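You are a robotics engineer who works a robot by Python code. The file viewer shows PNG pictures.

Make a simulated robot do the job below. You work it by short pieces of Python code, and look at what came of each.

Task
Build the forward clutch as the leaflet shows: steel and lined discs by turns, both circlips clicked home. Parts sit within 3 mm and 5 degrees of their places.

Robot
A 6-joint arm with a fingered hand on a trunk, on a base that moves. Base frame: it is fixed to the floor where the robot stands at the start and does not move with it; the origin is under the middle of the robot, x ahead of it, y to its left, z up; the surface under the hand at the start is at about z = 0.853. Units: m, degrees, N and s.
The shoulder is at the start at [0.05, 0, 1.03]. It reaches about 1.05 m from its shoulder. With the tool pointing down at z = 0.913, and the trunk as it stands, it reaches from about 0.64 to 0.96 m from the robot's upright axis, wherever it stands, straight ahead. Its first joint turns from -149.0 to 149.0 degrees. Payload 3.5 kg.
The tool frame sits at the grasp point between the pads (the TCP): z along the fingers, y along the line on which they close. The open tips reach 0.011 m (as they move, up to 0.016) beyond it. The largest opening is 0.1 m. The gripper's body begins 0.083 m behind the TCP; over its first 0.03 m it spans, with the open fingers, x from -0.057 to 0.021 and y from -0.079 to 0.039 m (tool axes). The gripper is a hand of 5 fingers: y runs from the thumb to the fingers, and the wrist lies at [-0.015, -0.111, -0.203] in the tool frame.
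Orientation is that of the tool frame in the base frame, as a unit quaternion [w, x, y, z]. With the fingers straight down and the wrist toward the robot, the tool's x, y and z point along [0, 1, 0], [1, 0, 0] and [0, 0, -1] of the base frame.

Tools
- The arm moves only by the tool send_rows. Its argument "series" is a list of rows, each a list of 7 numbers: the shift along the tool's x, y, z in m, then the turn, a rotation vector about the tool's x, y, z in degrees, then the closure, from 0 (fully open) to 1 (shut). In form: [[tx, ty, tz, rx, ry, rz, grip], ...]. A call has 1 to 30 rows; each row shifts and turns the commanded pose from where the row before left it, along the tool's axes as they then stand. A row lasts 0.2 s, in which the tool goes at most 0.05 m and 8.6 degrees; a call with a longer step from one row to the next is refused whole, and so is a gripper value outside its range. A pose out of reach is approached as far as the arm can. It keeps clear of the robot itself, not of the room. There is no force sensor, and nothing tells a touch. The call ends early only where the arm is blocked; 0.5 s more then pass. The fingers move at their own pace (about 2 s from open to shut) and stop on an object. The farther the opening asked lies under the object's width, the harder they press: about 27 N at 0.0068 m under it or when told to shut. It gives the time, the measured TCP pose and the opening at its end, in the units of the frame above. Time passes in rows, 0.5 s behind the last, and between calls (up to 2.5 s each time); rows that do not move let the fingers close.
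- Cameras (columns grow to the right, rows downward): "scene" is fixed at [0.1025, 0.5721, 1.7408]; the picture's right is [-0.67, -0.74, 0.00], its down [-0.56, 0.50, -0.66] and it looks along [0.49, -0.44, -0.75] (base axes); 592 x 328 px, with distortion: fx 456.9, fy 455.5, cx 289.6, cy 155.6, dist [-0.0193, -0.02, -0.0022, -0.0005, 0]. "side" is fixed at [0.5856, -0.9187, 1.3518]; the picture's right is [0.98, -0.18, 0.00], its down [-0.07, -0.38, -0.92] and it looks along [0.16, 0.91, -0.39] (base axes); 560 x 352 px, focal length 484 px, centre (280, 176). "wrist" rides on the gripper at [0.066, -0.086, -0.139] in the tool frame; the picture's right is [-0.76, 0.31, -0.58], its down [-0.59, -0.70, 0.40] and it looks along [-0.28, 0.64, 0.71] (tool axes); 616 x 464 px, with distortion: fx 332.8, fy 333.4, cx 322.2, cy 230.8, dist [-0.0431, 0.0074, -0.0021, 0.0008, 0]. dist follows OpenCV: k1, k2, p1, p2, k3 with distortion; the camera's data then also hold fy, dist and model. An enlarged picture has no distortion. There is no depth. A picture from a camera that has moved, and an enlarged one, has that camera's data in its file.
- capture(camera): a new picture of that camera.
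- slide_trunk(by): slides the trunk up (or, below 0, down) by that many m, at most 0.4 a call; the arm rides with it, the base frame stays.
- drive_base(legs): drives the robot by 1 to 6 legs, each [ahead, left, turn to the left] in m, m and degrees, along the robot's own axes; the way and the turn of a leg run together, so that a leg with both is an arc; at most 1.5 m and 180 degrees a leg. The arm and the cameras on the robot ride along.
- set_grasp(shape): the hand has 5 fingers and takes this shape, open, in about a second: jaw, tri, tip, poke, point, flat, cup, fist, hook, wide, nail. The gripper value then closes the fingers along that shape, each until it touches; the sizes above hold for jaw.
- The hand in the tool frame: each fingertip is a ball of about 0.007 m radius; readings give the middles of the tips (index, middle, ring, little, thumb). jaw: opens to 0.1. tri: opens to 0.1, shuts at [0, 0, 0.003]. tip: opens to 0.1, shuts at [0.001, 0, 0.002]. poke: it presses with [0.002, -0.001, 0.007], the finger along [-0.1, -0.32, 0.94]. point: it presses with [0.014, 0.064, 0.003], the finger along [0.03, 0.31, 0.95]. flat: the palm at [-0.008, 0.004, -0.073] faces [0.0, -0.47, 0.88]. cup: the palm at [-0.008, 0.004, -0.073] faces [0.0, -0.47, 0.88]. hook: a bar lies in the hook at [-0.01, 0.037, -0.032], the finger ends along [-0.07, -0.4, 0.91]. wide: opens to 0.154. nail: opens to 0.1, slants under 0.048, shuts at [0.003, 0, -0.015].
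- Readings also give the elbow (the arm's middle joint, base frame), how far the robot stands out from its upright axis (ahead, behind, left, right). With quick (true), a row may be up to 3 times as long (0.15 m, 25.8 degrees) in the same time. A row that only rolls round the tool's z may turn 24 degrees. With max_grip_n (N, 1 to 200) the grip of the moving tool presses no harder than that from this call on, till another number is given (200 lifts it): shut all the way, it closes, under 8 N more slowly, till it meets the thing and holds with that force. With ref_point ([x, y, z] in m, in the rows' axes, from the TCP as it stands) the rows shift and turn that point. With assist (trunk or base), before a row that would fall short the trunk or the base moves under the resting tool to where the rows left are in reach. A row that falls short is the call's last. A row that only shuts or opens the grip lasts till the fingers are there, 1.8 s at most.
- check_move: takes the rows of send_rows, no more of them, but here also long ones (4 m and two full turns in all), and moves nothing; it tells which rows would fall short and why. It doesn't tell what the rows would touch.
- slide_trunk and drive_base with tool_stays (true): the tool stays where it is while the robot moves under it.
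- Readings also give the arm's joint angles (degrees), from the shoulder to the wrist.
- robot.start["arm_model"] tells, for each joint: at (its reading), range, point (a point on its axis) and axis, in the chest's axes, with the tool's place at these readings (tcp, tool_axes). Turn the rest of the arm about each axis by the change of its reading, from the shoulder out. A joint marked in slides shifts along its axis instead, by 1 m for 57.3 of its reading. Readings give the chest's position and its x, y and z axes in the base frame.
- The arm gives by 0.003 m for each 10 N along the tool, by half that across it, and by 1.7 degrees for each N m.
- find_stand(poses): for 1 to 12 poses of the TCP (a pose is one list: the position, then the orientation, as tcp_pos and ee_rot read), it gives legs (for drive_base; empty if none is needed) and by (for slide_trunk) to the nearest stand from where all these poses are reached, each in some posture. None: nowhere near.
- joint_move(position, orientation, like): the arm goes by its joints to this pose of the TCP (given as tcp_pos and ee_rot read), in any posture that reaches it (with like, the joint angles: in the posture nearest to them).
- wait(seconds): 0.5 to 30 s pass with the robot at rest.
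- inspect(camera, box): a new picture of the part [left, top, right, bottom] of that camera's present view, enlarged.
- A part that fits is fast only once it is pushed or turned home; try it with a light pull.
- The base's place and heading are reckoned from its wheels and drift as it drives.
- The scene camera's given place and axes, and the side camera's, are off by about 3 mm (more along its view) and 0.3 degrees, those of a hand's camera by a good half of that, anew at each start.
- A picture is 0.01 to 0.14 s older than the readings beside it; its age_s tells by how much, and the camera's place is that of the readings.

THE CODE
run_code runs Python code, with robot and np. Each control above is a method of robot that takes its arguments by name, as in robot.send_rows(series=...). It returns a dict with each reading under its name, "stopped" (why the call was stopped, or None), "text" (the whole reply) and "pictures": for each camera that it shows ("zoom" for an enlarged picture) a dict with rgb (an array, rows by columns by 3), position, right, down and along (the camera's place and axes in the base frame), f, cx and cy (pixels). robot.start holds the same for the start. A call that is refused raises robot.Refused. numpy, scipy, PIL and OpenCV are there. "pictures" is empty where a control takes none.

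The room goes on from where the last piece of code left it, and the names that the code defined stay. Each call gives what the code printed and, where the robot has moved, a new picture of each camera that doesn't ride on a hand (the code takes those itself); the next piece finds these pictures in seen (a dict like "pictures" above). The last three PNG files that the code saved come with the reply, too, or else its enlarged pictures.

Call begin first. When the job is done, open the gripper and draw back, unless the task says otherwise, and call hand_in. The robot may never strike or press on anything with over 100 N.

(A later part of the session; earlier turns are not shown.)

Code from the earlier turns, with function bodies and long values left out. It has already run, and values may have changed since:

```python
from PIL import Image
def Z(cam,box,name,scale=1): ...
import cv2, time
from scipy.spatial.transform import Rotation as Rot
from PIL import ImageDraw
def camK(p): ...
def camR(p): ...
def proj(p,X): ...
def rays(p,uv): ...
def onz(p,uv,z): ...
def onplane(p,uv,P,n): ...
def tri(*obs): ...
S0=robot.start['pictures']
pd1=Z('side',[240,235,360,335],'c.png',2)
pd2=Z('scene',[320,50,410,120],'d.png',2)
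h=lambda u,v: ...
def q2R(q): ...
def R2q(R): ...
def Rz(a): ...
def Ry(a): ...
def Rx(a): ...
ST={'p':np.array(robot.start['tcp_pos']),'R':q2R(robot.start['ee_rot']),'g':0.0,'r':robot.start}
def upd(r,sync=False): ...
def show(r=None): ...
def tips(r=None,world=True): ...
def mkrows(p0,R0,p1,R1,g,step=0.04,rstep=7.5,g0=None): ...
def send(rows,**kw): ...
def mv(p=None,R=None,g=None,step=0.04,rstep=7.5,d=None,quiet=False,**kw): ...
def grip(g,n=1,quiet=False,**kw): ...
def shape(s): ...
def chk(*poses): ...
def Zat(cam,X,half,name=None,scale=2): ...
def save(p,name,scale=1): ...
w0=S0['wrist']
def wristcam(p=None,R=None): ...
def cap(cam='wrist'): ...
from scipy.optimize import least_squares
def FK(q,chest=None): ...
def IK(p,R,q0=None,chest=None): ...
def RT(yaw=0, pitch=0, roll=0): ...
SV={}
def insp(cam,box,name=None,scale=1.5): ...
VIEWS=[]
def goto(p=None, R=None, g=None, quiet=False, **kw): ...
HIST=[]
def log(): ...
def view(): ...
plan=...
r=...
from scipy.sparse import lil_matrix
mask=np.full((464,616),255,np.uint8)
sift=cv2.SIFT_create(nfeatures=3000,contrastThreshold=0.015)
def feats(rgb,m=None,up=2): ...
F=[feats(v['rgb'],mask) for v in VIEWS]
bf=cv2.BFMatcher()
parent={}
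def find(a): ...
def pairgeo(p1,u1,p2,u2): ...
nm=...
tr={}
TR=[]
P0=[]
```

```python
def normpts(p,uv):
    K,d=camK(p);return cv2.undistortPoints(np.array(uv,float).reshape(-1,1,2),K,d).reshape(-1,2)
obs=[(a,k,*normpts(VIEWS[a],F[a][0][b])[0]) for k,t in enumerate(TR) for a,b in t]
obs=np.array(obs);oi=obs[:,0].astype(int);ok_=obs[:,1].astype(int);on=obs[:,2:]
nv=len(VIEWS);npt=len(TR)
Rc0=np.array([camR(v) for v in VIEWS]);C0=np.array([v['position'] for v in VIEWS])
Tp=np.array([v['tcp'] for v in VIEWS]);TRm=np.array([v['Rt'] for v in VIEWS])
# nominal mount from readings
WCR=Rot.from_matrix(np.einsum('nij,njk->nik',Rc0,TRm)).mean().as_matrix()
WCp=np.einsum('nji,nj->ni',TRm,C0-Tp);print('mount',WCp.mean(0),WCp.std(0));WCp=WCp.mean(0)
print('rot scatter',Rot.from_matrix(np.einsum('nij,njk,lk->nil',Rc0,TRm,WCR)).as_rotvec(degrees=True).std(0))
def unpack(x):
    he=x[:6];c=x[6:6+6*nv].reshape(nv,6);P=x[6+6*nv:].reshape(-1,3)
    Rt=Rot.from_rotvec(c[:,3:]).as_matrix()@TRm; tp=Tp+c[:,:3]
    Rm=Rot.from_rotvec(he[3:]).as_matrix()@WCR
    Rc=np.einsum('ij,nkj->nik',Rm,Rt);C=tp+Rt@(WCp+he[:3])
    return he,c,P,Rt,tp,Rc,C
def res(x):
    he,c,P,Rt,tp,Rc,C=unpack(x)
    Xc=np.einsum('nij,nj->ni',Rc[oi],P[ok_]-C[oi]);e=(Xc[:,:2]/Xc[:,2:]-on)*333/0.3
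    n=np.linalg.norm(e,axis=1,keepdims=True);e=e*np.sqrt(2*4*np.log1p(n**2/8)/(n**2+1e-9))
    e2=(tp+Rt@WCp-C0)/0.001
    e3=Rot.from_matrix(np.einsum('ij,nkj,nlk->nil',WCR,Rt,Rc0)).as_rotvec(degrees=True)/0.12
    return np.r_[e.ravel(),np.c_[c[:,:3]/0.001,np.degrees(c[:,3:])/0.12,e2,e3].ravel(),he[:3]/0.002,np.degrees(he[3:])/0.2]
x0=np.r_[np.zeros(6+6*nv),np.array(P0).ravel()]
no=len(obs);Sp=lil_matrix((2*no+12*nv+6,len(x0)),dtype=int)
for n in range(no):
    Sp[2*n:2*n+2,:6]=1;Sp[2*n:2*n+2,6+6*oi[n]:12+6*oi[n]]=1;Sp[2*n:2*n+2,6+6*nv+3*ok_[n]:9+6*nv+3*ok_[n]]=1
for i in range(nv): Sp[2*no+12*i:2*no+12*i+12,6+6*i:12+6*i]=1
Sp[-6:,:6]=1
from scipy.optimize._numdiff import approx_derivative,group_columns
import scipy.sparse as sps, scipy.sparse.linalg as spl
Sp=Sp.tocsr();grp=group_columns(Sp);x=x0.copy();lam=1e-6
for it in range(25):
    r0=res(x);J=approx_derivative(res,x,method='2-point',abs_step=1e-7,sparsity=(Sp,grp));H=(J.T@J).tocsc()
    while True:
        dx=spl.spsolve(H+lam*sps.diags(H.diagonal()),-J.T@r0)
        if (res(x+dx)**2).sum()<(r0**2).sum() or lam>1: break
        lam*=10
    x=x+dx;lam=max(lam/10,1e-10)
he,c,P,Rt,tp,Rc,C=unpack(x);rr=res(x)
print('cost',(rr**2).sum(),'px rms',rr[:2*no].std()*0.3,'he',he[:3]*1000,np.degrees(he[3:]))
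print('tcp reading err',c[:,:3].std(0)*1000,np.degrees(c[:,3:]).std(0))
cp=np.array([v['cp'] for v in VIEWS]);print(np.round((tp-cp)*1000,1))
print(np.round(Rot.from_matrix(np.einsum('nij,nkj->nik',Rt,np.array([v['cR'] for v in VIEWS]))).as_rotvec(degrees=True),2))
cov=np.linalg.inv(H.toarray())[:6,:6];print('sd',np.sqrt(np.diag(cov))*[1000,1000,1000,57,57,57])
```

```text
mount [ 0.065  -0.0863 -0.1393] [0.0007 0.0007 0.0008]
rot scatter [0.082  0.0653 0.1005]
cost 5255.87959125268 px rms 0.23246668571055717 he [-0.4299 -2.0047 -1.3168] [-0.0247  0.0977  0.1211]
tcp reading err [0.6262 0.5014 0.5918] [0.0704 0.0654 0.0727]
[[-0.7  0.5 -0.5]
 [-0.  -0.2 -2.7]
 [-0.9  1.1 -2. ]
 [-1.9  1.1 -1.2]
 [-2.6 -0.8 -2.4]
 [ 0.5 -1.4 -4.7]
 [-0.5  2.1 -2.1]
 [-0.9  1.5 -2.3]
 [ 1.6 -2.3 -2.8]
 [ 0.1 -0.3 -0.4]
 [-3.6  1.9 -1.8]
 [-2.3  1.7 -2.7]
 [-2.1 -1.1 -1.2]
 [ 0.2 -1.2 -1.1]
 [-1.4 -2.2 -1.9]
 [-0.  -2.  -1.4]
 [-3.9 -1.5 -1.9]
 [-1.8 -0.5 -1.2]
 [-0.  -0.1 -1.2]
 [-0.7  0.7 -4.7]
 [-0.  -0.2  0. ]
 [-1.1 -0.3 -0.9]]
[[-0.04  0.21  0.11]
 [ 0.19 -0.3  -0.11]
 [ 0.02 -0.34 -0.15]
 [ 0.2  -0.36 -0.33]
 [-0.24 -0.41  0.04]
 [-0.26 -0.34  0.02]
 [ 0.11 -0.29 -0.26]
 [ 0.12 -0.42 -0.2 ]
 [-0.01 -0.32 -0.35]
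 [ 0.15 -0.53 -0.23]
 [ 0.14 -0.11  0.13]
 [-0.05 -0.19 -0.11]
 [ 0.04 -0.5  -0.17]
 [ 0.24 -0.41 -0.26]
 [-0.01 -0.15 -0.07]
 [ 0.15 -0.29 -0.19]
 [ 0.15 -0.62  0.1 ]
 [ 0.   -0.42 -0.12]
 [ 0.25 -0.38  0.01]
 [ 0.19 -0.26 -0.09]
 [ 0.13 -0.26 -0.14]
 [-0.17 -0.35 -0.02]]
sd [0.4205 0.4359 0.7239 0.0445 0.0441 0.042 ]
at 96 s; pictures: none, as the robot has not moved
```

```python
MountP=WCp+he[:3];MountR=Rot.from_rotvec(he[3:]).as_matrix()@WCR
def setpose(p,Cc,Rr):
    p['position']=np.array(Cc);p['right'],p['down'],p['along']=Rr[0].copy(),Rr[1].copy(),Rr[2].copy();return p
for i,v in enumerate(VIEWS):
    v['raw']=(v['position'].copy(),camR(v));setpose(v,C[i],Rc[i])
MAP_P=P.copy();MAP_D=np.array([F[a][1][b] for t in TR for a,b in t]);MAP_I=np.array([k for k,t in enumerate(TR) for a,b in t])
def fixw(w,mp=None,mR=None):
    mp=ST['mp'] if mp is None else mp;mR=ST['mR'] if mR is None else mR
    Rt2=camR(w).T@WCR;Rt_=Rot.from_matrix(np.array([Rt2,mR])).mean().as_matrix()
    tp_=(mp+w['position']-Rt_@WCp)/2
    w['tcp']=tp_;w['Rt']=Rt_
    return setpose(w,tp_+Rt_@MountP,MountR@Rt_.T)
for k in ['pis_w1','hub_w1','sm_w1']: fixw(SV[k],np.array([0.6582,0.3407,1.0847]),camR(SV[k]).T@WCR)
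from scipy.ndimage import map_coordinates,gaussian_filter
def basis(n):
    n=np.array(n,float);n=n/np.linalg.norm(n)
    a=np.array([1.,0,0]) if abs(n[0])<.9 else np.array([0,1.,0])
    a=a-n*(a@n);a/=np.linalg.norm(a);return a,np.cross(n,a)
def circ(c,r,n=(0,0,1),th=None):
    th=np.linspace(0,2*np.pi,120,endpoint=False) if th is None else th
    a,b=basis(n);return np.array(c)+r*(np.outer(np.cos(th),a)+np.outer(np.sin(th),b))
def overlay(p,curves,name=None,scale=1.5,crop=None,pts=None,gamma=1):
    rgb=p['rgb'] if gamma==1 else (255*(p['rgb']/255.)**gamma).astype(np.uint8)
    im=Image.fromarray(rgb);o=np.zeros(2)
    if crop is not None: im=im.crop([int(c) for c in crop]);o=np.array([int(c) for c in crop[:2]])
    im=im.resize((int(im.width*scale),int(im.height*scale)),Image.LANCZOS);d=ImageDraw.Draw(im)
    cols=['red','lime','yellow','cyan','magenta','orange']
    for i,cv in enumerate(curves):
        uv=(proj(p,cv)-o+.5)*scale-.5
        for u,v in uv: d.ellipse([u-.8,v-.8,u+.8,v+.8],fill=cols[i%6])
    if pts is not None:
        for u,v in (proj(p,pts)-o+.5)*scale-.5: d.line([u-5,v,u+5,v],fill='red');d.line([u,v-5,u,v+5],fill='red')
    if name: im.save(name)
    return np.array(im)
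def px(uv,s): return (np.array(uv,float)+.5)/s-.5
wp=[(581,228),(649,388),(536,522),(342,497),(268,326),(395,194)];sp=[(433,199),(564,156),(652,230),(607,348),(468,391),(380,313)]
PP=[]
for a,b in zip(wp,sp):
    X,e=tri((SV['pis_w1'],px(a,1.5)),(SV['pis_sc'],px(b,1.7)));PP.append(X);print(X,e)
PP=np.array(PP);c0=PP.mean(0);print(c0,np.linalg.norm(PP-c0,axis=1),np.degrees(np.arctan2(*(PP-c0)[:,1::-1].T)))
def fitc(p,uvs,z):
    X=onz(p,uvs,z)[:,:2];A=np.c_[2*X,np.ones(len(X))];s=np.linalg.lstsq(A,(X**2).sum(1),rcond=None)[0];r=np.sqrt(s[2]+s[0]**2+s[1]**2)
    return np.r_[s[:2],z],r,np.abs(np.linalg.norm(X-s[:2],axis=1)-r).max()
for z in (0.874,0.877,0.880):
    print(z,'outer',fitc(SV['pis_w1'],px([(113,370),(440,59),(772,370),(450,656),(205,555),(680,580),(690,160),(200,160)],1.5),z))
    print(z,'collar',fitc(SV['pis_w1'],px([(320,345),(462,224),(606,362),(465,487)],1.5),z))
```

```text
[0.7064 0.4426 0.8505] [0.0005, 0.0005]
[0.6915 0.4067 0.8528] [0.0005, 0.0005]
[0.6526 0.4015 0.855 ] [0.0006, 0.0006]
[0.6288 0.4318 0.8562] [0.0002, 0.0002]
[0.6434 0.4673 0.8558] [0.0002, 0.0002]
[0.6817 0.4728 0.8541] [0.0002, 0.0002]
[0.6674 0.4371 0.8541] [0.0395 0.0388 0.0385 0.039  0.0386 0.0384] [   8.0388  -51.6141 -112.5661 -172.0974  128.4321   68.1747]
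0.874 outer (array([0.6661, 0.4351, 0.874 ]), np.float64(0.06304181219417049), np.float64(0.0009137348104091003))
0.874 collar (array([0.6655, 0.4355, 0.874 ]), np.float64(0.02761259078963144), np.float64(0.0001722731321293497))
0.877 outer (array([0.6657, 0.4348, 0.877 ]), np.float64(0.06253536881868742), np.float64(0.0009063943656199142))
0.877 collar (array([0.6651, 0.4352, 0.877 ]), np.float64(0.027390766365513), np.float64(0.00017088918418319693))
0.88 outer (array([0.6654, 0.4345, 0.88  ]), np.float64(0.062028925443208226), np.float64(0.000899053920832879))
0.88 collar (array([0.6648, 0.4349, 0.88  ]), np.float64(0.027168941941394912), np.float64(0.00016950523623232225))
at 96 s; pictures: none, as the robot has not moved
```

```python
def edgepts(p,X,w=3,usemask=True,sig=0.7,minG=4,pol=None,chan=None):
    # X: ordered closed/open 3D curve; returns edge uv, normals, valid
    uv=proj(p,X);t=np.gradient(uv,axis=0);t/=np.linalg.norm(t,axis=1,keepdims=True)+1e-9;n=np.c_[t[:,1],-t[:,0]]
    H,W=p['rgb'].shape[:2];ok=(uv[:,0]>w+1)&(uv[:,0]<W-w-2)&(uv[:,1]>w+1)&(uv[:,1]<H-w-2)
    ok&=((X-p['position'])@p['along']>0.02)
    if usemask and 'raw' in p:
        ii=np.clip(uv.astype(int),0,[W-1,H-1]);ok&=mask[ii[:,1],ii[:,0]]>0
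    if 'sm' not in p: p['sm']=gaussian_filter(p['rgb'].astype(np.float32),(sig,sig,0))
    s=np.arange(-w,w+.01,0.25);Q=uv[:,None]+s[None,:,None]*n[:,None]
    I=np.stack([map_coordinates(p['sm'][...,c],[Q[...,1],Q[...,0]],order=3 if H*W<1 else 1,mode='nearest') for c in range(3)],-1)
    if chan is not None: I=(I@np.array(chan,float))[...,None]
    from scipy.ndimage import gaussian_filter1d
    G=gaussian_filter1d(I,2,axis=1,order=1,mode='nearest')*4
    G=np.linalg.norm(G,axis=2) if pol is None else pol*G.sum(2)
    k=G.argmax(1);ok&=(k>0)&(k<len(s)-1)&(G.max(1)>minG)
    return uv+s[k][:,None]*n,n,ok
def fitcurve(views,model,x0,ws=(5,3,2),sub=None,verbose=True,**kw):
    x=np.array(x0,float)
    for w in ws:
        E=[]
        for p in views:
            for ci,X in enumerate(model(x)):
                e,n,ok=edgepts(p,X,w,**kw)
                if sub is not None: ok&=sub(p,X,ci)
                if ok.sum()>3: E.append((p,ci,e[ok],n[ok],ok))
        def f(x):
            M=model(x);return np.concatenate([((proj(p,M[ci][ok])-e)*n).sum(1) for p,ci,e,n,ok in E])
        s=least_squares(f,x,loss='cauchy',f_scale=0.6,x_scale=1e-3,diff_step=None);x=s.x
    r=f(x)
    if verbose: print('fit',x,'n',len(r),'mad',np.median(np.abs(r)).round(2))
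    return x
def sees(X,m=10):
    out=[]
    for i,v in enumerate(VIEWS):
        u,w=proj(v,X)[0]
        if m<u<616-m and m<w<464-m and mask[int(w),int(u)] and (np.array(X)-v['position'])@v['along']>0: out.append(i)
    return out
def crop(v,X,curves,half=60,size=300,pts=None,gamma=1):
    u,w=proj(v,X)[0];u=int(u);w=int(w);return overlay(v,curves,None,size/(2*half),[u-half,w-half,u+half,w+half],pts=pts,gamma=gamma)
def mosaic(ims,name,cols=4):
    h=max(i.shape[0] for i in ims);w=max(i.shape[1] for i in ims);rows=-(-len(ims)//cols)
    M=np.zeros((rows*h,min(cols,len(ims))*w,3),np.uint8)
    for k,i in enumerate(ims): M[k//cols*h:k//cols*h+i.shape[0],k%cols*w:k%cols*w+i.shape[1]]=i
    Image.fromarray(M).save(name)
ii=sees([0.665,0.435,0.877]);print(ii)
def far(p,X,ci):
    c=X.mean(0);d=c-p['position'];d[2]=0;return (X-c)@d>-0.0*np.linalg.norm(d)
xp=fitcurve([VIEWS[i] for i in ii],lambda x:[circ(x[:3],x[3])],[0.665,0.435,0.877,0.0625],sub=far)
mosaic([crop(VIEWS[i],xp[:3],[circ(xp[:3],xp[3])],90,330) for i in ii[:6]],'a.png',3)
```

```text
[0, 1, 2, 3, 4, 5, 6, 7]
fit [0.6655 0.4352 0.8756 0.0623] n 440 mad 0.24
at 96 s; pictures: a.png
```

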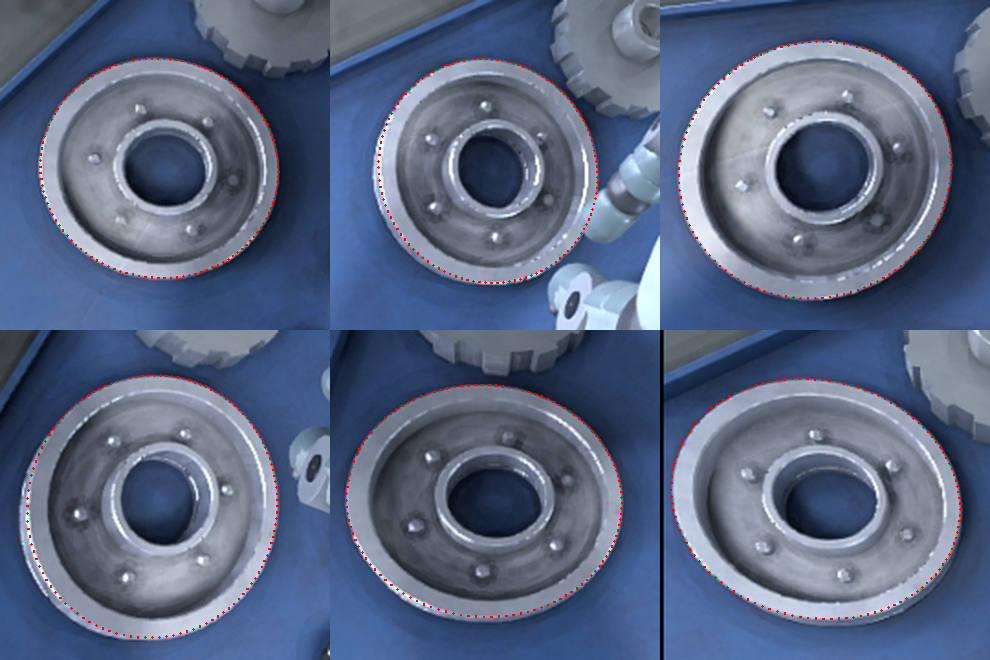

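```python
def fitring(c,r,sub=far,ws=(5,3,2),ii=None,**kw):
    ii=sees(c) if ii is None else ii
    x=fitcurve([VIEWS[i] for i in ii],lambda x:[circ(x[:3],x[3])],[*c,r],sub=sub,ws=ws,**kw);return x,ii
ims=[]
OB={}
for n,c,r,hf in [('drum',[0.733,-0.278,0.912],0.073,120),('hub',[0.795,0.468,0.88],0.049,70),('ret',[0.818,0.316,0.868],0.041,60),('clip',[0.716,0.304,0.868],0.028,45),('brg',[0.639,0.294,0.868],0.021,35)]:
    print(n);x,ii=fitring(c,r,ws=(8,5,3,2));OB[n]=x;print(ii)
    ii=sorted(ii,key=lambda i:np.linalg.norm(VIEWS[i]['position']-x[:3]))
    ims+=[crop(VIEWS[i],x[:3],[circ(x[:3],x[3])],hf,250) for i in ii[:4]]
mosaic(ims,'a.png',4)
m=(P[:,0]>0.55)&(P[:,0]<0.85)&(P[:,1]>0.05)&(P[:,1]<0.5);print(np.histogram(P[m,2],np.arange(0.845,0.88,0.001)))
m=(P[:,0]>0.55)&(P[:,0]<0.85)&(P[:,1]>-0.4)&(P[:,1]<-0.05);print(np.histogram(P[m,2],np.arange(0.845,0.88,0.001))[0])
```

```text
drum
fit [ 0.7314 -0.2801  0.9192  0.0727] n 196 mad 0.23
[16, 17, 18, 19]
hub
fit [0.79   0.4752 0.8774 0.0498] n 356 mad 0.8
[0, 1, 2, 3, 4, 5, 7]
ret
fit [0.8209 0.3174 0.8668 0.0432] n 361 mad 0.24
[4, 5, 6, 7, 8, 9, 12]
clip
fit [0.7163 0.3053 0.8686 0.0207] n 427 mad 0.01
[0, 2, 4, 5, 6, 7, 8, 9, 12]
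brg
fit [0.6401 0.2919 0.8675 0.0146] n 540 mad 0.8
[0, 1, 2, 3, 4, 5, 6, 7, 9, 12]
(array([0, 0, 0, 0, 0, 0, 1, 0, 0, 1, 0, 2, 1, 2, 0, 1, 0, 0, 1, 1, 3, 4, 2, 1, 0, 0, 2, 0, 0, 1, 0, 2, 0, 0, 0]), array([0.845, 0.846, 0.847, 0.848, 0.849, 0.85 , 0.851, 0.852, 0.853, 0.854, 0.855, 0.856, 0.857, 0.858, 0.859, 0.86 , 0.861, 0.862, 0.863, 0.864, 0.865,
       0.866, 0.867, 0.868, 0.869, 0.87 , 0.871, 0.872, 0.873, 0.874, 0.875, 0.876, 0.877, 0.878, 0.879, 0.88 ]))
[0 0 0 0 0 0 0 0 0 0 0 0 0 0 0 0 0 0 0 1 0 0 0 0 0 0 0 0 0 0 0 0 0 0 0]
at 96 s; pictures: a.png
```

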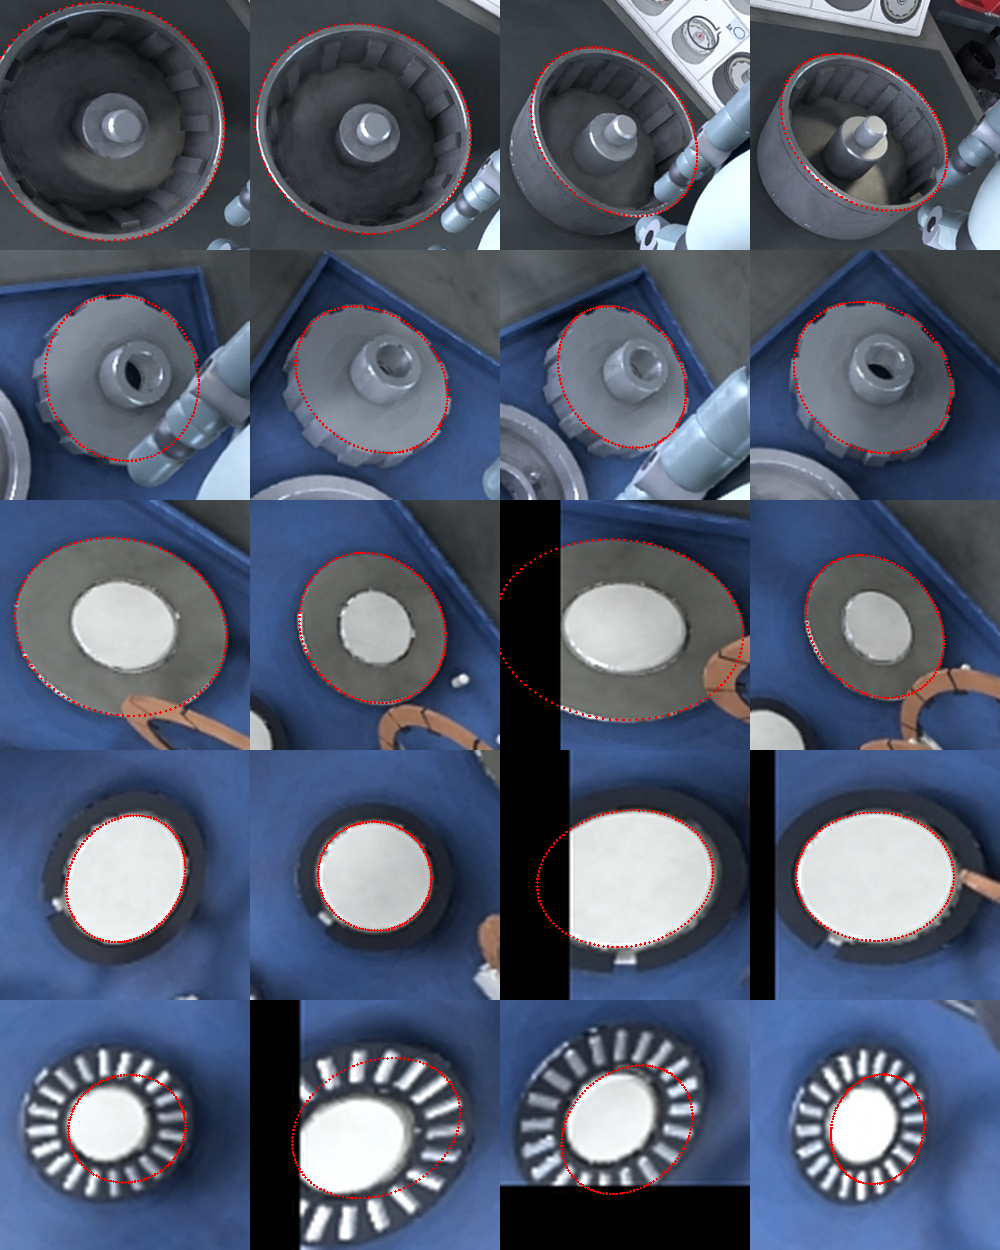

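```python
OB['pis']=xp
OB['brgpost'],_=fitring([0.6385,0.2955,0.8686],0.0098,ws=(3,2,2),pol=None)
OB['retpost'],_=fitring([0.8209,0.3174,0.8686],0.0205,ws=(3,2,2))
# leaflet plane
m=(P[:,0]>0.85)&(P[:,0]<1.1)&(P[:,2]>0.86)&(P[:,1]<0.05)&(P[:,1]>-0.45);Q=P[m]
for it in range(5):
    c_=Q.mean(0);n_=np.linalg.svd(Q-c_,full_matrices=False)[2][2];dd=(Q-c_)@n_;Q=Q[np.abs(dd)<max(2*dd.std(),0.001)]
print(len(Q),c_,n_,dd.std(),Q.min(0),Q.max(0));LP=(c_,n_)
ZS={}
ZS['side']=[insp('side',[340,90,560,230]),insp('side',[340,200,560,345])]
ZS['scene']=[insp('scene',[205,0,365,100])]
def warp(src,dst,pl):
    H,W=dst['rgb'].shape[:2];g=np.mgrid[0:H,0:W][::-1].reshape(2,-1).T
    X=onplane(dst,g,*pl);uv=proj(src,X).reshape(H,W,2).astype(np.float32)
    return cv2.remap(src['rgb'],uv[...,0],uv[...,1],cv2.INTER_CUBIC)
CO={}
for cam in ZS:
    CO[cam]=[]
    for z in ZS[cam]:
        for vi in (13,17,21,10,19):
            wi=warp(z,VIEWS[vi],LP);uv,d=feats(wi)
            mm=[a for a,b in bf.knnMatch(d,F[vi][1],k=2) if a.distance<0.75*b.distance]
            for a in mm:
                u1=uv[a.queryIdx];u2=F[vi][0][a.trainIdx]
                if np.linalg.norm(u1-u2)<12:
                    X1=onplane(VIEWS[vi],u1,*LP);X2=onplane(VIEWS[vi],u2,*LP)
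                    if np.all(X2>Q.min(0)-0.005) and np.all(X2<Q.max(0)+0.005): CO[cam].append((X2,normpts(z,proj(z,X1))[0]))
    print(cam,len(CO[cam]))
```

```text
fit [0.6367 0.296  0.8683 0.0097] n 554 mad 0.24
fit [0.8203 0.3174 0.869  0.0207] n 423 mad 0.25
880 [ 0.9651 -0.2162  0.9507] [ 0.8599  0.1069 -0.4991] 0.00042135045471212616 [ 0.8923 -0.4312  0.8627] [ 1.0684 -0.0249  1.1133]
side 2814
scene 1009
at 96 s; pictures: 133_zoom.png, 134_zoom.png, 135_zoom.png
```

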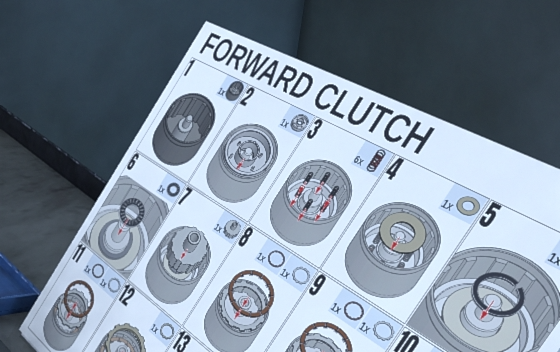

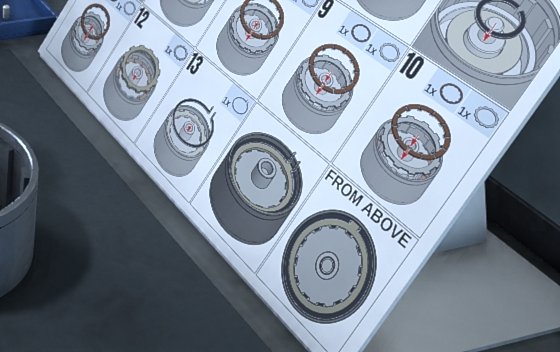

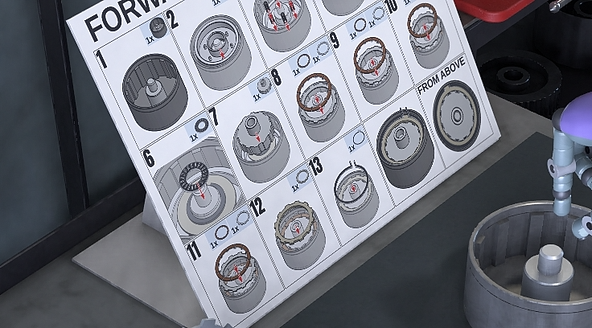

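```python
ims=[]
ZT={}
for cam in ('scene','side'):
    for n in ('pis','ret','clip','brgpost'):
        x=OB[n];p=Zat(cam,x[:3],0.07 if n=='pis' and cam=='scene' else 0.045);ZT[cam,n]=p
        ims.append(overlay(p,[circ(x[:3],x[3])],None,1))
mosaic(ims,'a.png',2)
```

```text
at 96 s; pictures: a.png
```

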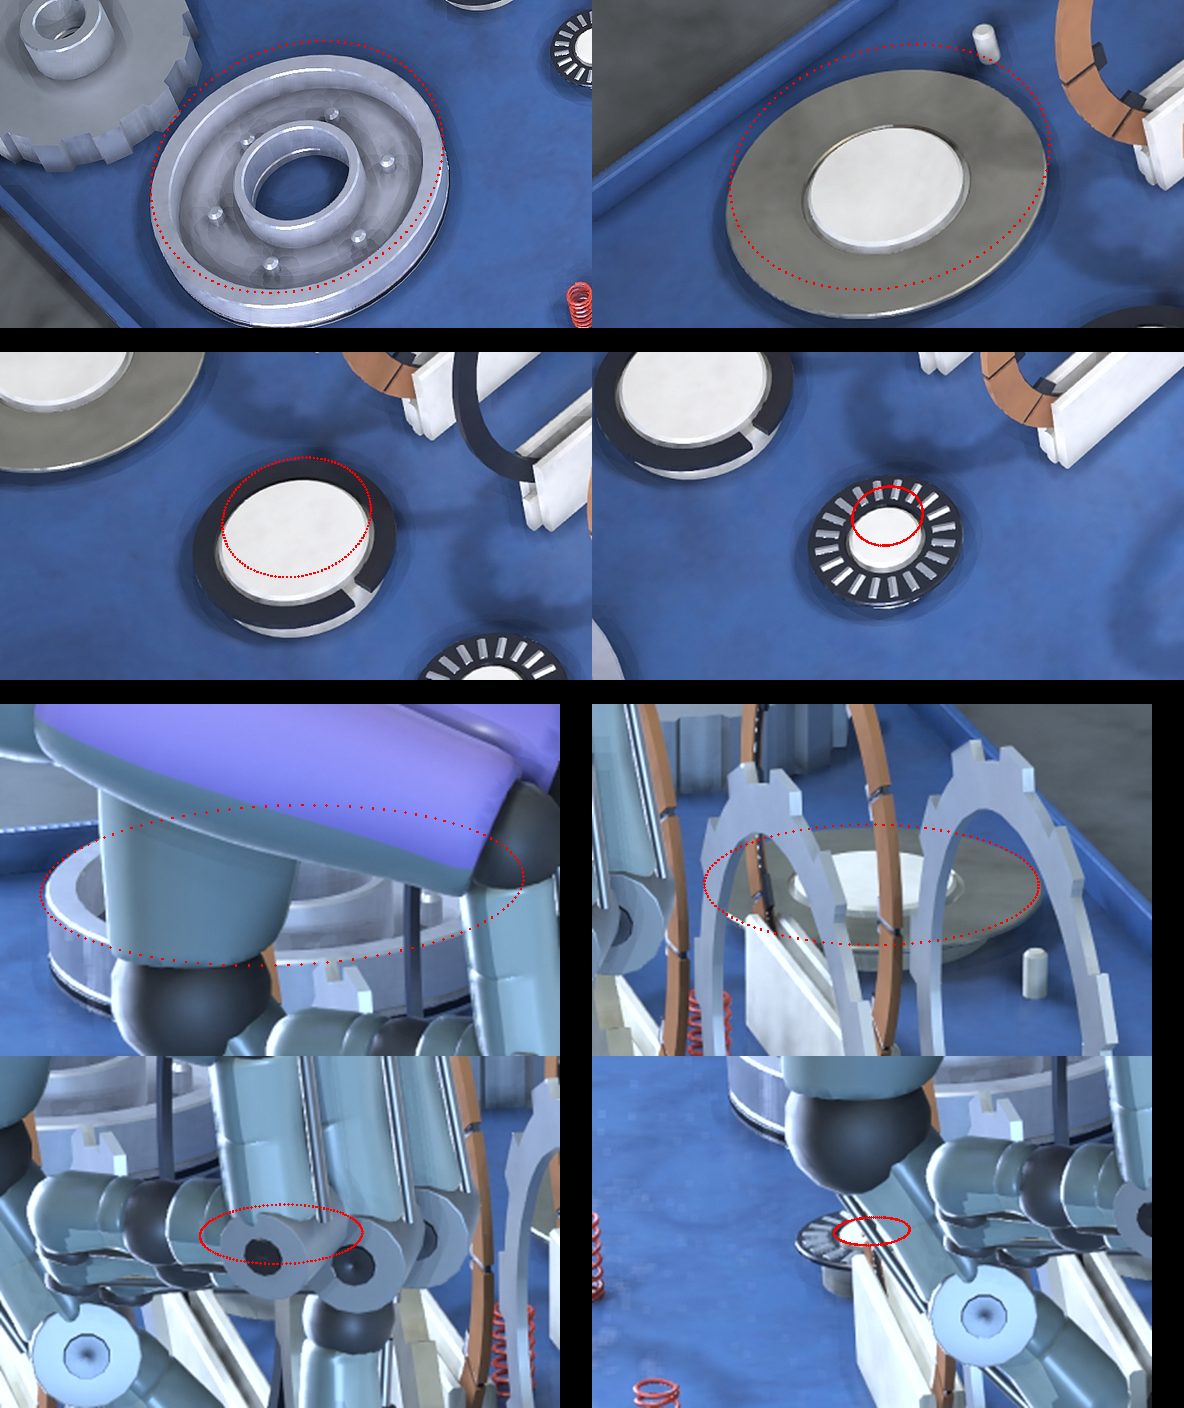

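```python
extra={'scene':[(OB['retpost'][:3],ZT['scene','ret'],(294,186)),(OB['clip'][:3],ZT['scene','clip'],(295,185)),(OB['brgpost'][:3],ZT['scene','brgpost'],(293,185)),(OB['pis'][:3],ZT['scene','pis'],(296,181))],
'side':[(OB['retpost'][:3],ZT['side','ret'],(284,177)),(OB['pis'][:3],SV['pis_sd'],px((543,266),1.7))]}
CAL={}
for cam in ('scene','side'):
    X=np.array([a for a,b in CO[cam]]);U=np.array([b for a,b in CO[cam]]);wt=np.ones(len(X))*np.sqrt(60/len(X))
    X=np.r_[X,[e[0] for e in extra[cam]]];U=np.r_[U,[normpts(e[1],e[2])[0] for e in extra[cam]]];wt=np.r_[wt,np.ones(len(extra[cam]))*1.5]
    R0=camR(S0[cam]);p0=np.array(S0[cam]['position'])
    def f(x,raw=False):
        Xc=(X-p0-x[:3])@(Rot.from_rotvec(x[3:]).as_matrix()@R0).T;e=(Xc[:,:2]/Xc[:,2:]-U)*Xc[:,2:]*1000
        if raw: return e
        n=np.linalg.norm(e,axis=1,keepdims=True)+1e-9;e=e*np.sqrt(np.log1p(n**2)/n**2)/0.5
        return np.r_[(e*wt[:,None]).ravel(),x[:3]/0.005,np.degrees(x[3:])/0.4]
    x=least_squares(lambda x:np.r_[f(x,True).ravel()*np.repeat(wt,2),x[:3]/0.005],np.zeros(6),x_scale=1e-3).x
    x=least_squares(f,x,x_scale=1e-3).x;e=f(x,True)
    print(cam,x[:3]*1000,np.degrees(x[3:]),np.median(np.abs(e)),e[-len(extra[cam]):].round(1).tolist())
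    CAL[cam]=(p0+x[:3],Rot.from_rotvec(x[3:]).as_matrix()@R0)
def fixf(p,cam): return setpose(p,*CAL[cam])
for cam in CAL: fixf(S0[cam],cam)
fixf(pd1,'side');fixf(pd2,'scene')
for k in ('pis_sc','hub_sc'): fixf(SV[k],'scene')
for k in ('pis_sd','hub_sd'): fixf(SV[k],'side')
for (cam,n),p in ZT.items(): fixf(p,cam)
def wristcam():
    return setpose(dict(w0),ST['mp']+ST['mR']@MountP,MountR@ST['mR'].T)
def fix(p,cam): return fixw(p) if cam=='wrist' else fixf(p,cam)
def cap(cam='wrist'): return fix(robot.capture(camera=cam)['pictures'][cam],cam)
def insp(cam,box,name=None,scale=1.5):
    p=fix(robot.inspect(camera=cam,box=[int(round(b)) for b in box])['pictures']['zoom'],cam)
    if name: save(p,name,scale)
    return p
def Zat(cam,X,half,name=None,scale=1.5):
    base=S0[cam] if cam!='wrist' else wristcam()
    uv=proj(base,X)[0]; H,W=S0[cam]['rgb'].shape[:2]
    dist=(np.array(X)-base['position'])@base['along']
    hh=half*base['f']/dist; hw=hh*W/H
    hw=min(hw,W/2);hh=min(hh,H/2)
    u=min(max(uv[0],hw),W-hw);v=min(max(uv[1],hh),H-hh)
    return insp(cam,[u-hw,v-hh,u+hw,v+hh],name,scale)
print('post top',tri((pd1,h(556,221)),(pd2,h(575,247))))
print('shoulder',tri((pd1,h(555,299)),(pd2,h(568,299))))
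xd=fitcurve([pd1,pd2]+[VIEWS[i] for i in (15,16,17,18,19,20)],lambda x:[circ(x[:3],x[3])],[0.7325,-0.2785,0.9145,0.073],sub=far,ws=(6,4,3,2))
mosaic([overlay(p,[circ(xd[:3],xd[3])],None,1) for p in (pd1,pd2)]+[crop(VIEWS[i],xd[:3],[circ(xd[:3],xd[3])],120,400) for i in (16,19)],'a.png',2)
```

```text
scene [ 0.7003 -1.1902  1.1885] [-0.1672 -0.0539 -0.3605] 0.16372822189918596 [[-0.1, -0.2], [-0.3, 0.6], [0.2, -0.0], [0.6, -1.9]]
side [ 0.6428 -2.1021  0.7165] [-0.0058  0.0771  0.2865] 0.18212254494342428 [[-0.7, -1.3], [-0.1, 0.5]]
post top (array([ 0.7318, -0.2802,  0.9199]), [0.0002, 0.0002])
shoulder (array([ 0.7319, -0.2808,  0.8992]), [0.0002, 0.0002])
fit [ 0.7318 -0.2802  0.9194  0.0724] n 351 mad 0.24
at 96 s; pictures: a.png
```

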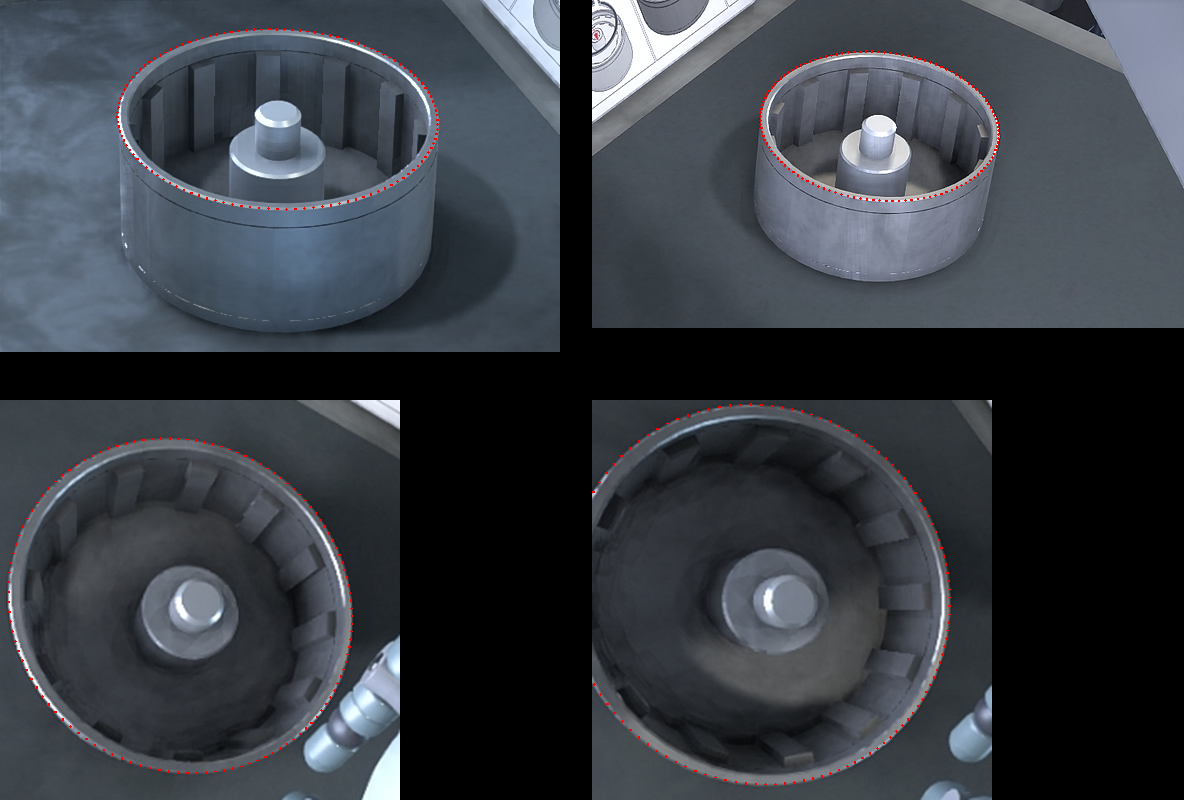

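```python
DC=np.array([0.7318,-0.2803])
def oncyl(p,uv,r,c=None,farside=True):
    c=DC if c is None else np.array(c[:2]);D=rays(p,uv);o=p['position'];oc=o[:2]-c
    a=(D[:,:2]**2).sum(1);b=D[:,:2]@oc;cc=oc@oc-r*r;t=(-b+(1 if farside else -1)*np.sqrt(np.maximum(b*b-a*cc,0)))/a
    X=o+D*t[:,None];return np.c_[np.degrees(np.arctan2(X[:,1]-c[1],X[:,0]-c[0])),X[:,2]].squeeze()
def polar(X,c=None):
    c=DC if c is None else np.array(c[:2]);X=np.atleast_2d(X);return np.c_[np.linalg.norm(X[:,:2]-c,axis=1),np.degrees(np.arctan2(X[:,1]-c[1],X[:,0]-c[0])),X[:,2]].squeeze()
def axisplane(p,uv,c=None):
    c=DC if c is None else np.array(c[:2]);n=np.r_[c-p['position'][:2],0];return polar(onplane(p,uv,np.r_[c,0],n/np.linalg.norm(n)),c)
print('post r',axisplane(pd1,px([(510,260),(602,260),(459,340),(650,340),(257,237),(862,245)],2)))
print('bottom',oncyl(pd1,px([(553,665)],2),0.072,farside=False),'line',oncyl(pd1,px([(553,456)],2),0.0725,farside=False))
print('inner line',oncyl(pd1,px([(590,102),(460,110)],2),0.0685),'floor',oncyl(pd1,px([(440,288),(720,300)],2),0.0685))
mv([0.70,-0.345,0.985],RT(-10,-22))
w=Zat('wrist',[*DC,0.9],0.085,'a.png',2);SV['dz1']=w
mv([0.655,-0.33,0.97],RT(5,5))
w=Zat('wrist',[*DC,0.9],0.085,'b.png',2);SV['dz2']=w
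```

```text
post r [[  0.0101 167.1967   0.9093]
 [  0.0109 -12.8033   0.91  ]
 [  0.0216 167.1967   0.887 ]
 [  0.0224 -12.8033   0.8887]
 [  0.068  167.1967   0.9133]
 [  0.0695 -12.8033   0.9163]]
bottom [-101.4338    0.8553] line [-102.2748    0.9102]
inner line [[70.5826  0.9101]
 [97.7051  0.9091]] floor [[101.7923   0.8582]
 [ 40.1958   0.8626]]
t 97.5 tcp [ 0.6989 -0.3467  0.9823] err mm [-1.1 -1.7 -2.7] rot err [ 0.2 -0.1 -0. ] gap 0.0136 J [30.1, 104.4, 0.0, 14.7, 5.4, -90.2, -19.3] stopped None
t 99.0 tcp [ 0.6536 -0.3307  0.967 ] err mm [-1.4 -0.7 -3. ] rot err [-0.  -0.4  0.1] gap 0.0136 J [36.9, 102.3, 0.0, 7.3, 28.5, -70.5, -43.9] stopped None
at 99 s; pictures: scene, side, a.png, b.png
```

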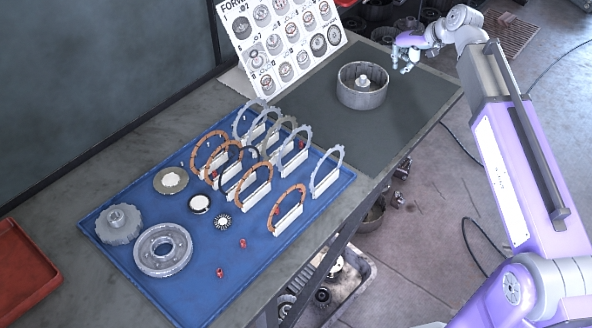

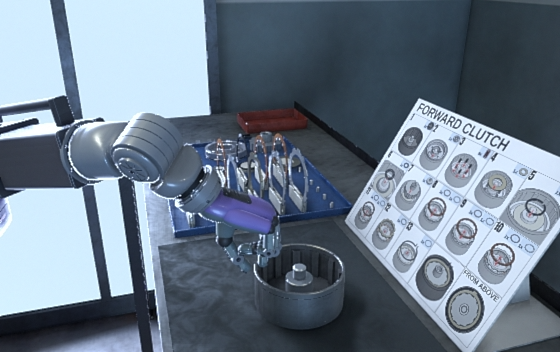

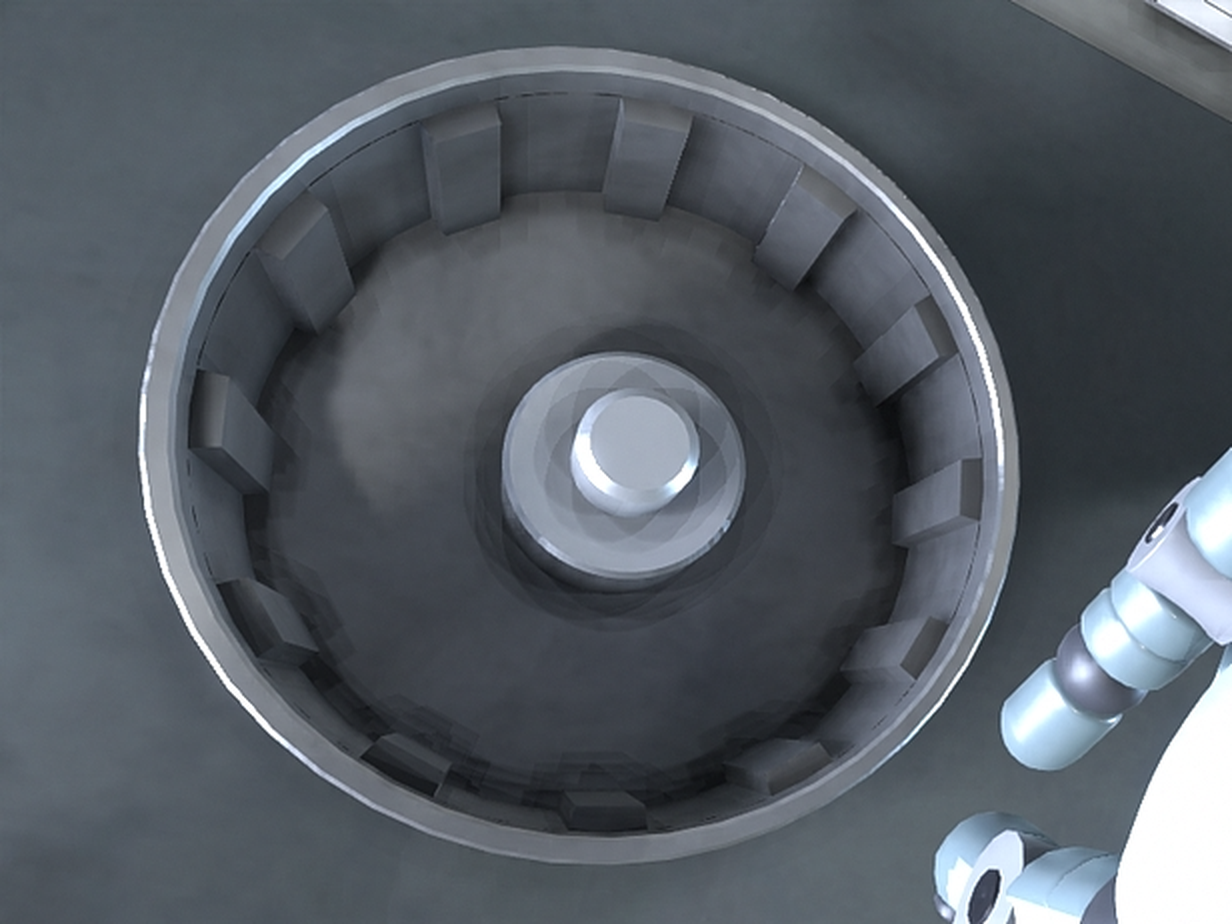

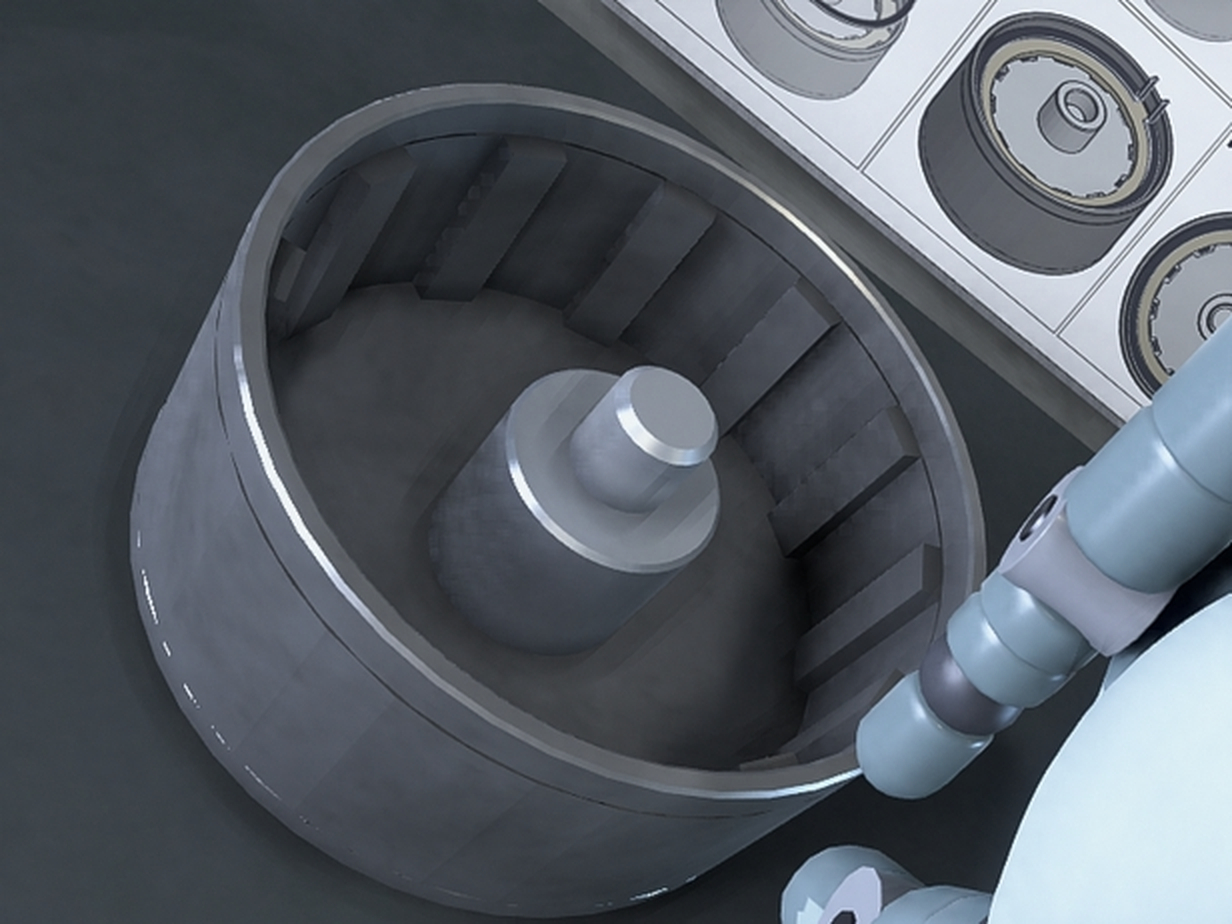

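```python
RIMZ=0.9194;RO=0.0725
def reloc(p,c,r,ws=(10,6,4,3),sub=None,fixz=False):
    sub=sub or far
    if fixz:
        x=fitcurve([p],lambda x:[circ([x[0],x[1],c[2]],r)],c[:2],ws=ws,sub=sub,verbose=False);x=np.r_[x,c[2]]
    else: x=fitcurve([p],lambda x:[circ(x,r)],c,ws=ws,sub=sub,verbose=False)
    d=np.array(c)-x;p['position']=p['position']+d;print('reloc shift mm',d*1000);return d
def ortho(p,c,z,half=0.08,n=800,name=None,gamma=0.7,circles=(),ticks=True,ax=None):
    # top view: up = +x, left = +y   (ax: optional (right,up) axes for any plane through c,z)
    s=np.linspace(-half,half,n);A,B=np.meshgrid(s,s[::-1]);rt,up=(np.array([0,-1,0.]),np.array([1,0,0.])) if ax is None else map(np.array,ax)
    X=np.array([c[0],c[1],z])+A.reshape(-1,1)*rt+B.reshape(-1,1)*up
    uv=proj(p,X).reshape(n,n,2).astype(np.float32);im=cv2.remap(p['rgb'],uv[...,0],uv[...,1],cv2.INTER_CUBIC)
    im=(255*(im/255.)**gamma).astype(np.uint8);im=Image.fromarray(im);d=ImageDraw.Draw(im);k=(n-1)/(2*half)
    for r in circles:
        for t in np.radians(np.arange(0,360,2)):
            u,v=(n-1)/2-r*k*np.sin(t),(n-1)/2-r*k*np.cos(t);d.point([u,v],fill='red');d.point([u+1,v],fill='red')
    if ticks:
        for t in np.arange(0,360,10):
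            r=half*0.96;u,v=(n-1)/2-r*k*np.sin(np.radians(t)),(n-1)/2-r*k*np.cos(np.radians(t));d.ellipse([u-1.5,v-1.5,u+1.5,v+1.5],fill='yellow')
            if t%30==0:d.text([u+3,v+1],str(t),fill='yellow')
        d.line([n/2-6,n/2,n/2+6,n/2],fill='red');d.line([n/2,n/2-6,n/2,n/2+6],fill='red')
    if name: im.save(name)
    return np.array(im)
w=SV['dz1'];reloc(w,[*DC,RIMZ],RO,sub=lambda p,X,ci:np.ones(len(X),bool))
print(polar(onz(w,px([(422,124),(497,105),(433,143),(500,124),(622,97),(693,114),(621,114),(686,135),(961,460),(982,458),(960,517),(979,520),(197,370),(226,374),(223,443),(190,445)],2),0.909)).round(4))
print(polar(onz(w,px([(560,72),(183,400),(995,480),(600,835)],2),RIMZ)))
w2=SV['dz2'];reloc(w2,[*DC,RIMZ],RO)
print(oncyl(w2,px([(500,288),(400,284),(560,308),(460,133),(600,158),(900,380),(567,156),(715,213)],2),0.0685))
print(oncyl(w2,px([(520,653),(440,590)],2),0.022,farside=False))
ortho(w,DC,0.909,0.08,900,'a.png',circles=(0.064,0.0685));
```

```text
reloc shift mm [ 0.3075  0.0466 -0.2757]
[[  0.0678  57.3529   0.909 ]
 [  0.0676  46.1268   0.909 ]
 [  0.0642  57.5055   0.909 ]
 [  0.0641  46.776    0.909 ]
 [  0.0686  27.4724   0.909 ]
 [  0.0683  16.5308   0.909 ]
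 [  0.0652  27.7166   0.909 ]
 [  0.0637  17.0687   0.909 ]
 [  0.064  -62.6661   0.909 ]
 [  0.0687 -62.2537   0.909 ]
 [  0.0642 -73.2862   0.909 ]
 [  0.0684 -73.1765   0.909 ]
 [  0.0682 106.5671   0.909 ]
 [  0.0642 106.3303   0.909 ]
 [  0.0634 116.626    0.909 ]
 [  0.0679 117.0303   0.909 ]]
[[   0.0678   37.1734    0.9194]
 [   0.0671  112.7075    0.9194]
 [   0.0674  -67.6722    0.9194]
 [   0.0677 -159.6883    0.9194]]
reloc shift mm [11.0189  1.1745 -3.9818]
[[ 39.7258   0.8686]
 [ 57.4112   0.8663]
 [ 28.1101   0.8684]
 [ 63.051    0.9135]
 [ 38.3326   0.9128]
 [-26.6803   0.9167]
 [ 43.3883   0.9108]
 [ 16.7732   0.9128]]
[[-159.5047    0.874 ]
 [ 151.8325    0.8721]]
at 99 s; pictures: a.png
```

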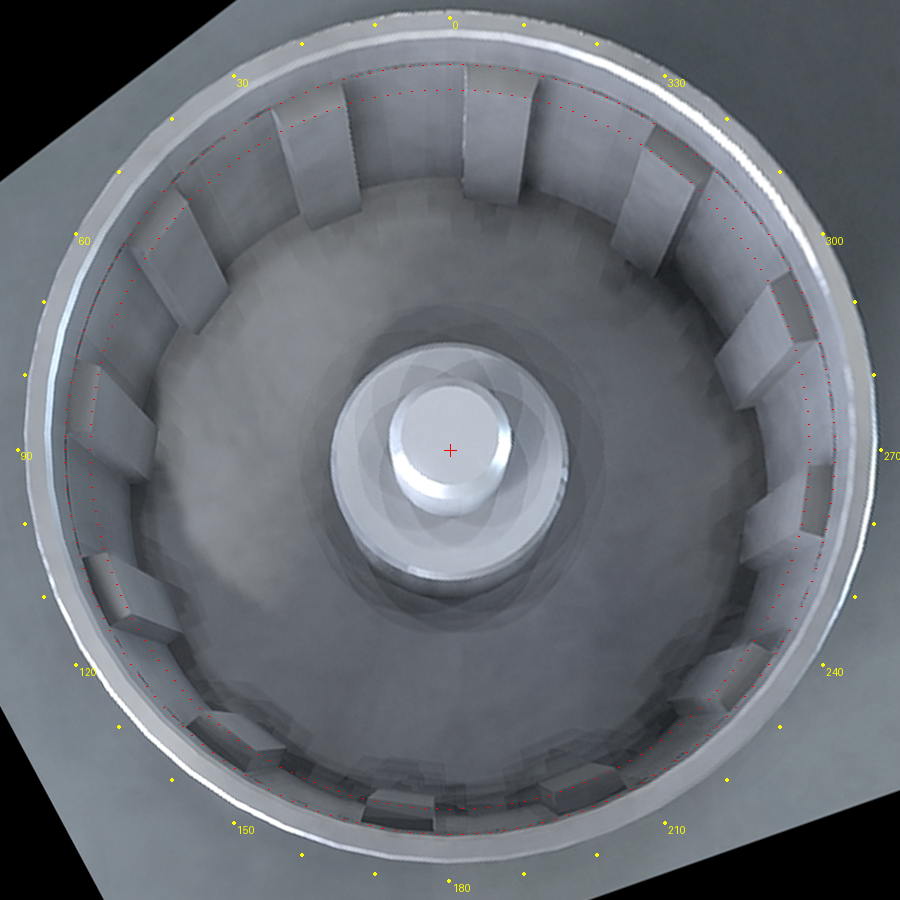

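```python
mv([0.66,-0.2,1.07],RT(0,0));mv([0.62,0.02,1.09],RT(0,0))
SV['r1']=insp('wrist',[0,150,360,421],'a.png',2)
mv([0.60,0.16,1.09],RT(0,-5))
SV['r2']=insp('wrist',[0,150,360,421],'b.png',2)
ims=[ortho(VIEWS[i],(0.72,0.12),0.856,0.2,560,ticks=False) for i in (6,8,9,10)]
mosaic(ims,'c.png',2)
```

```text
t 100.5 tcp [ 0.6551 -0.1973  1.0703] err mm [-4.9  2.7  0.3] rot err [-0.  -0.3 -0. ] gap 0.0136 J [23.3, 114.4, 0.0, 6.2, 14.2, -79.7, -21.5] stopped None
t 102.6 tcp [0.6196 0.0177 1.0882] err mm [-0.4 -2.3 -1.8] rot err [-0.  -0.3  0. ] gap 0.0136 J [-0.3, 119.7, 0.0, 2.6, -0.2, -82.3, 0.2] stopped None
t 103.9 tcp [0.5997 0.1591 1.0879] err mm [-0.3 -0.9 -2.1] rot err [-0.  -0.1 -0.4] gap 0.0136 J [-17.5, 119.5, 0.0, 3.9, -9.3, -88.5, 15.5] stopped None
at 104 s; pictures: scene, side, a.png, b.png, c.png
```

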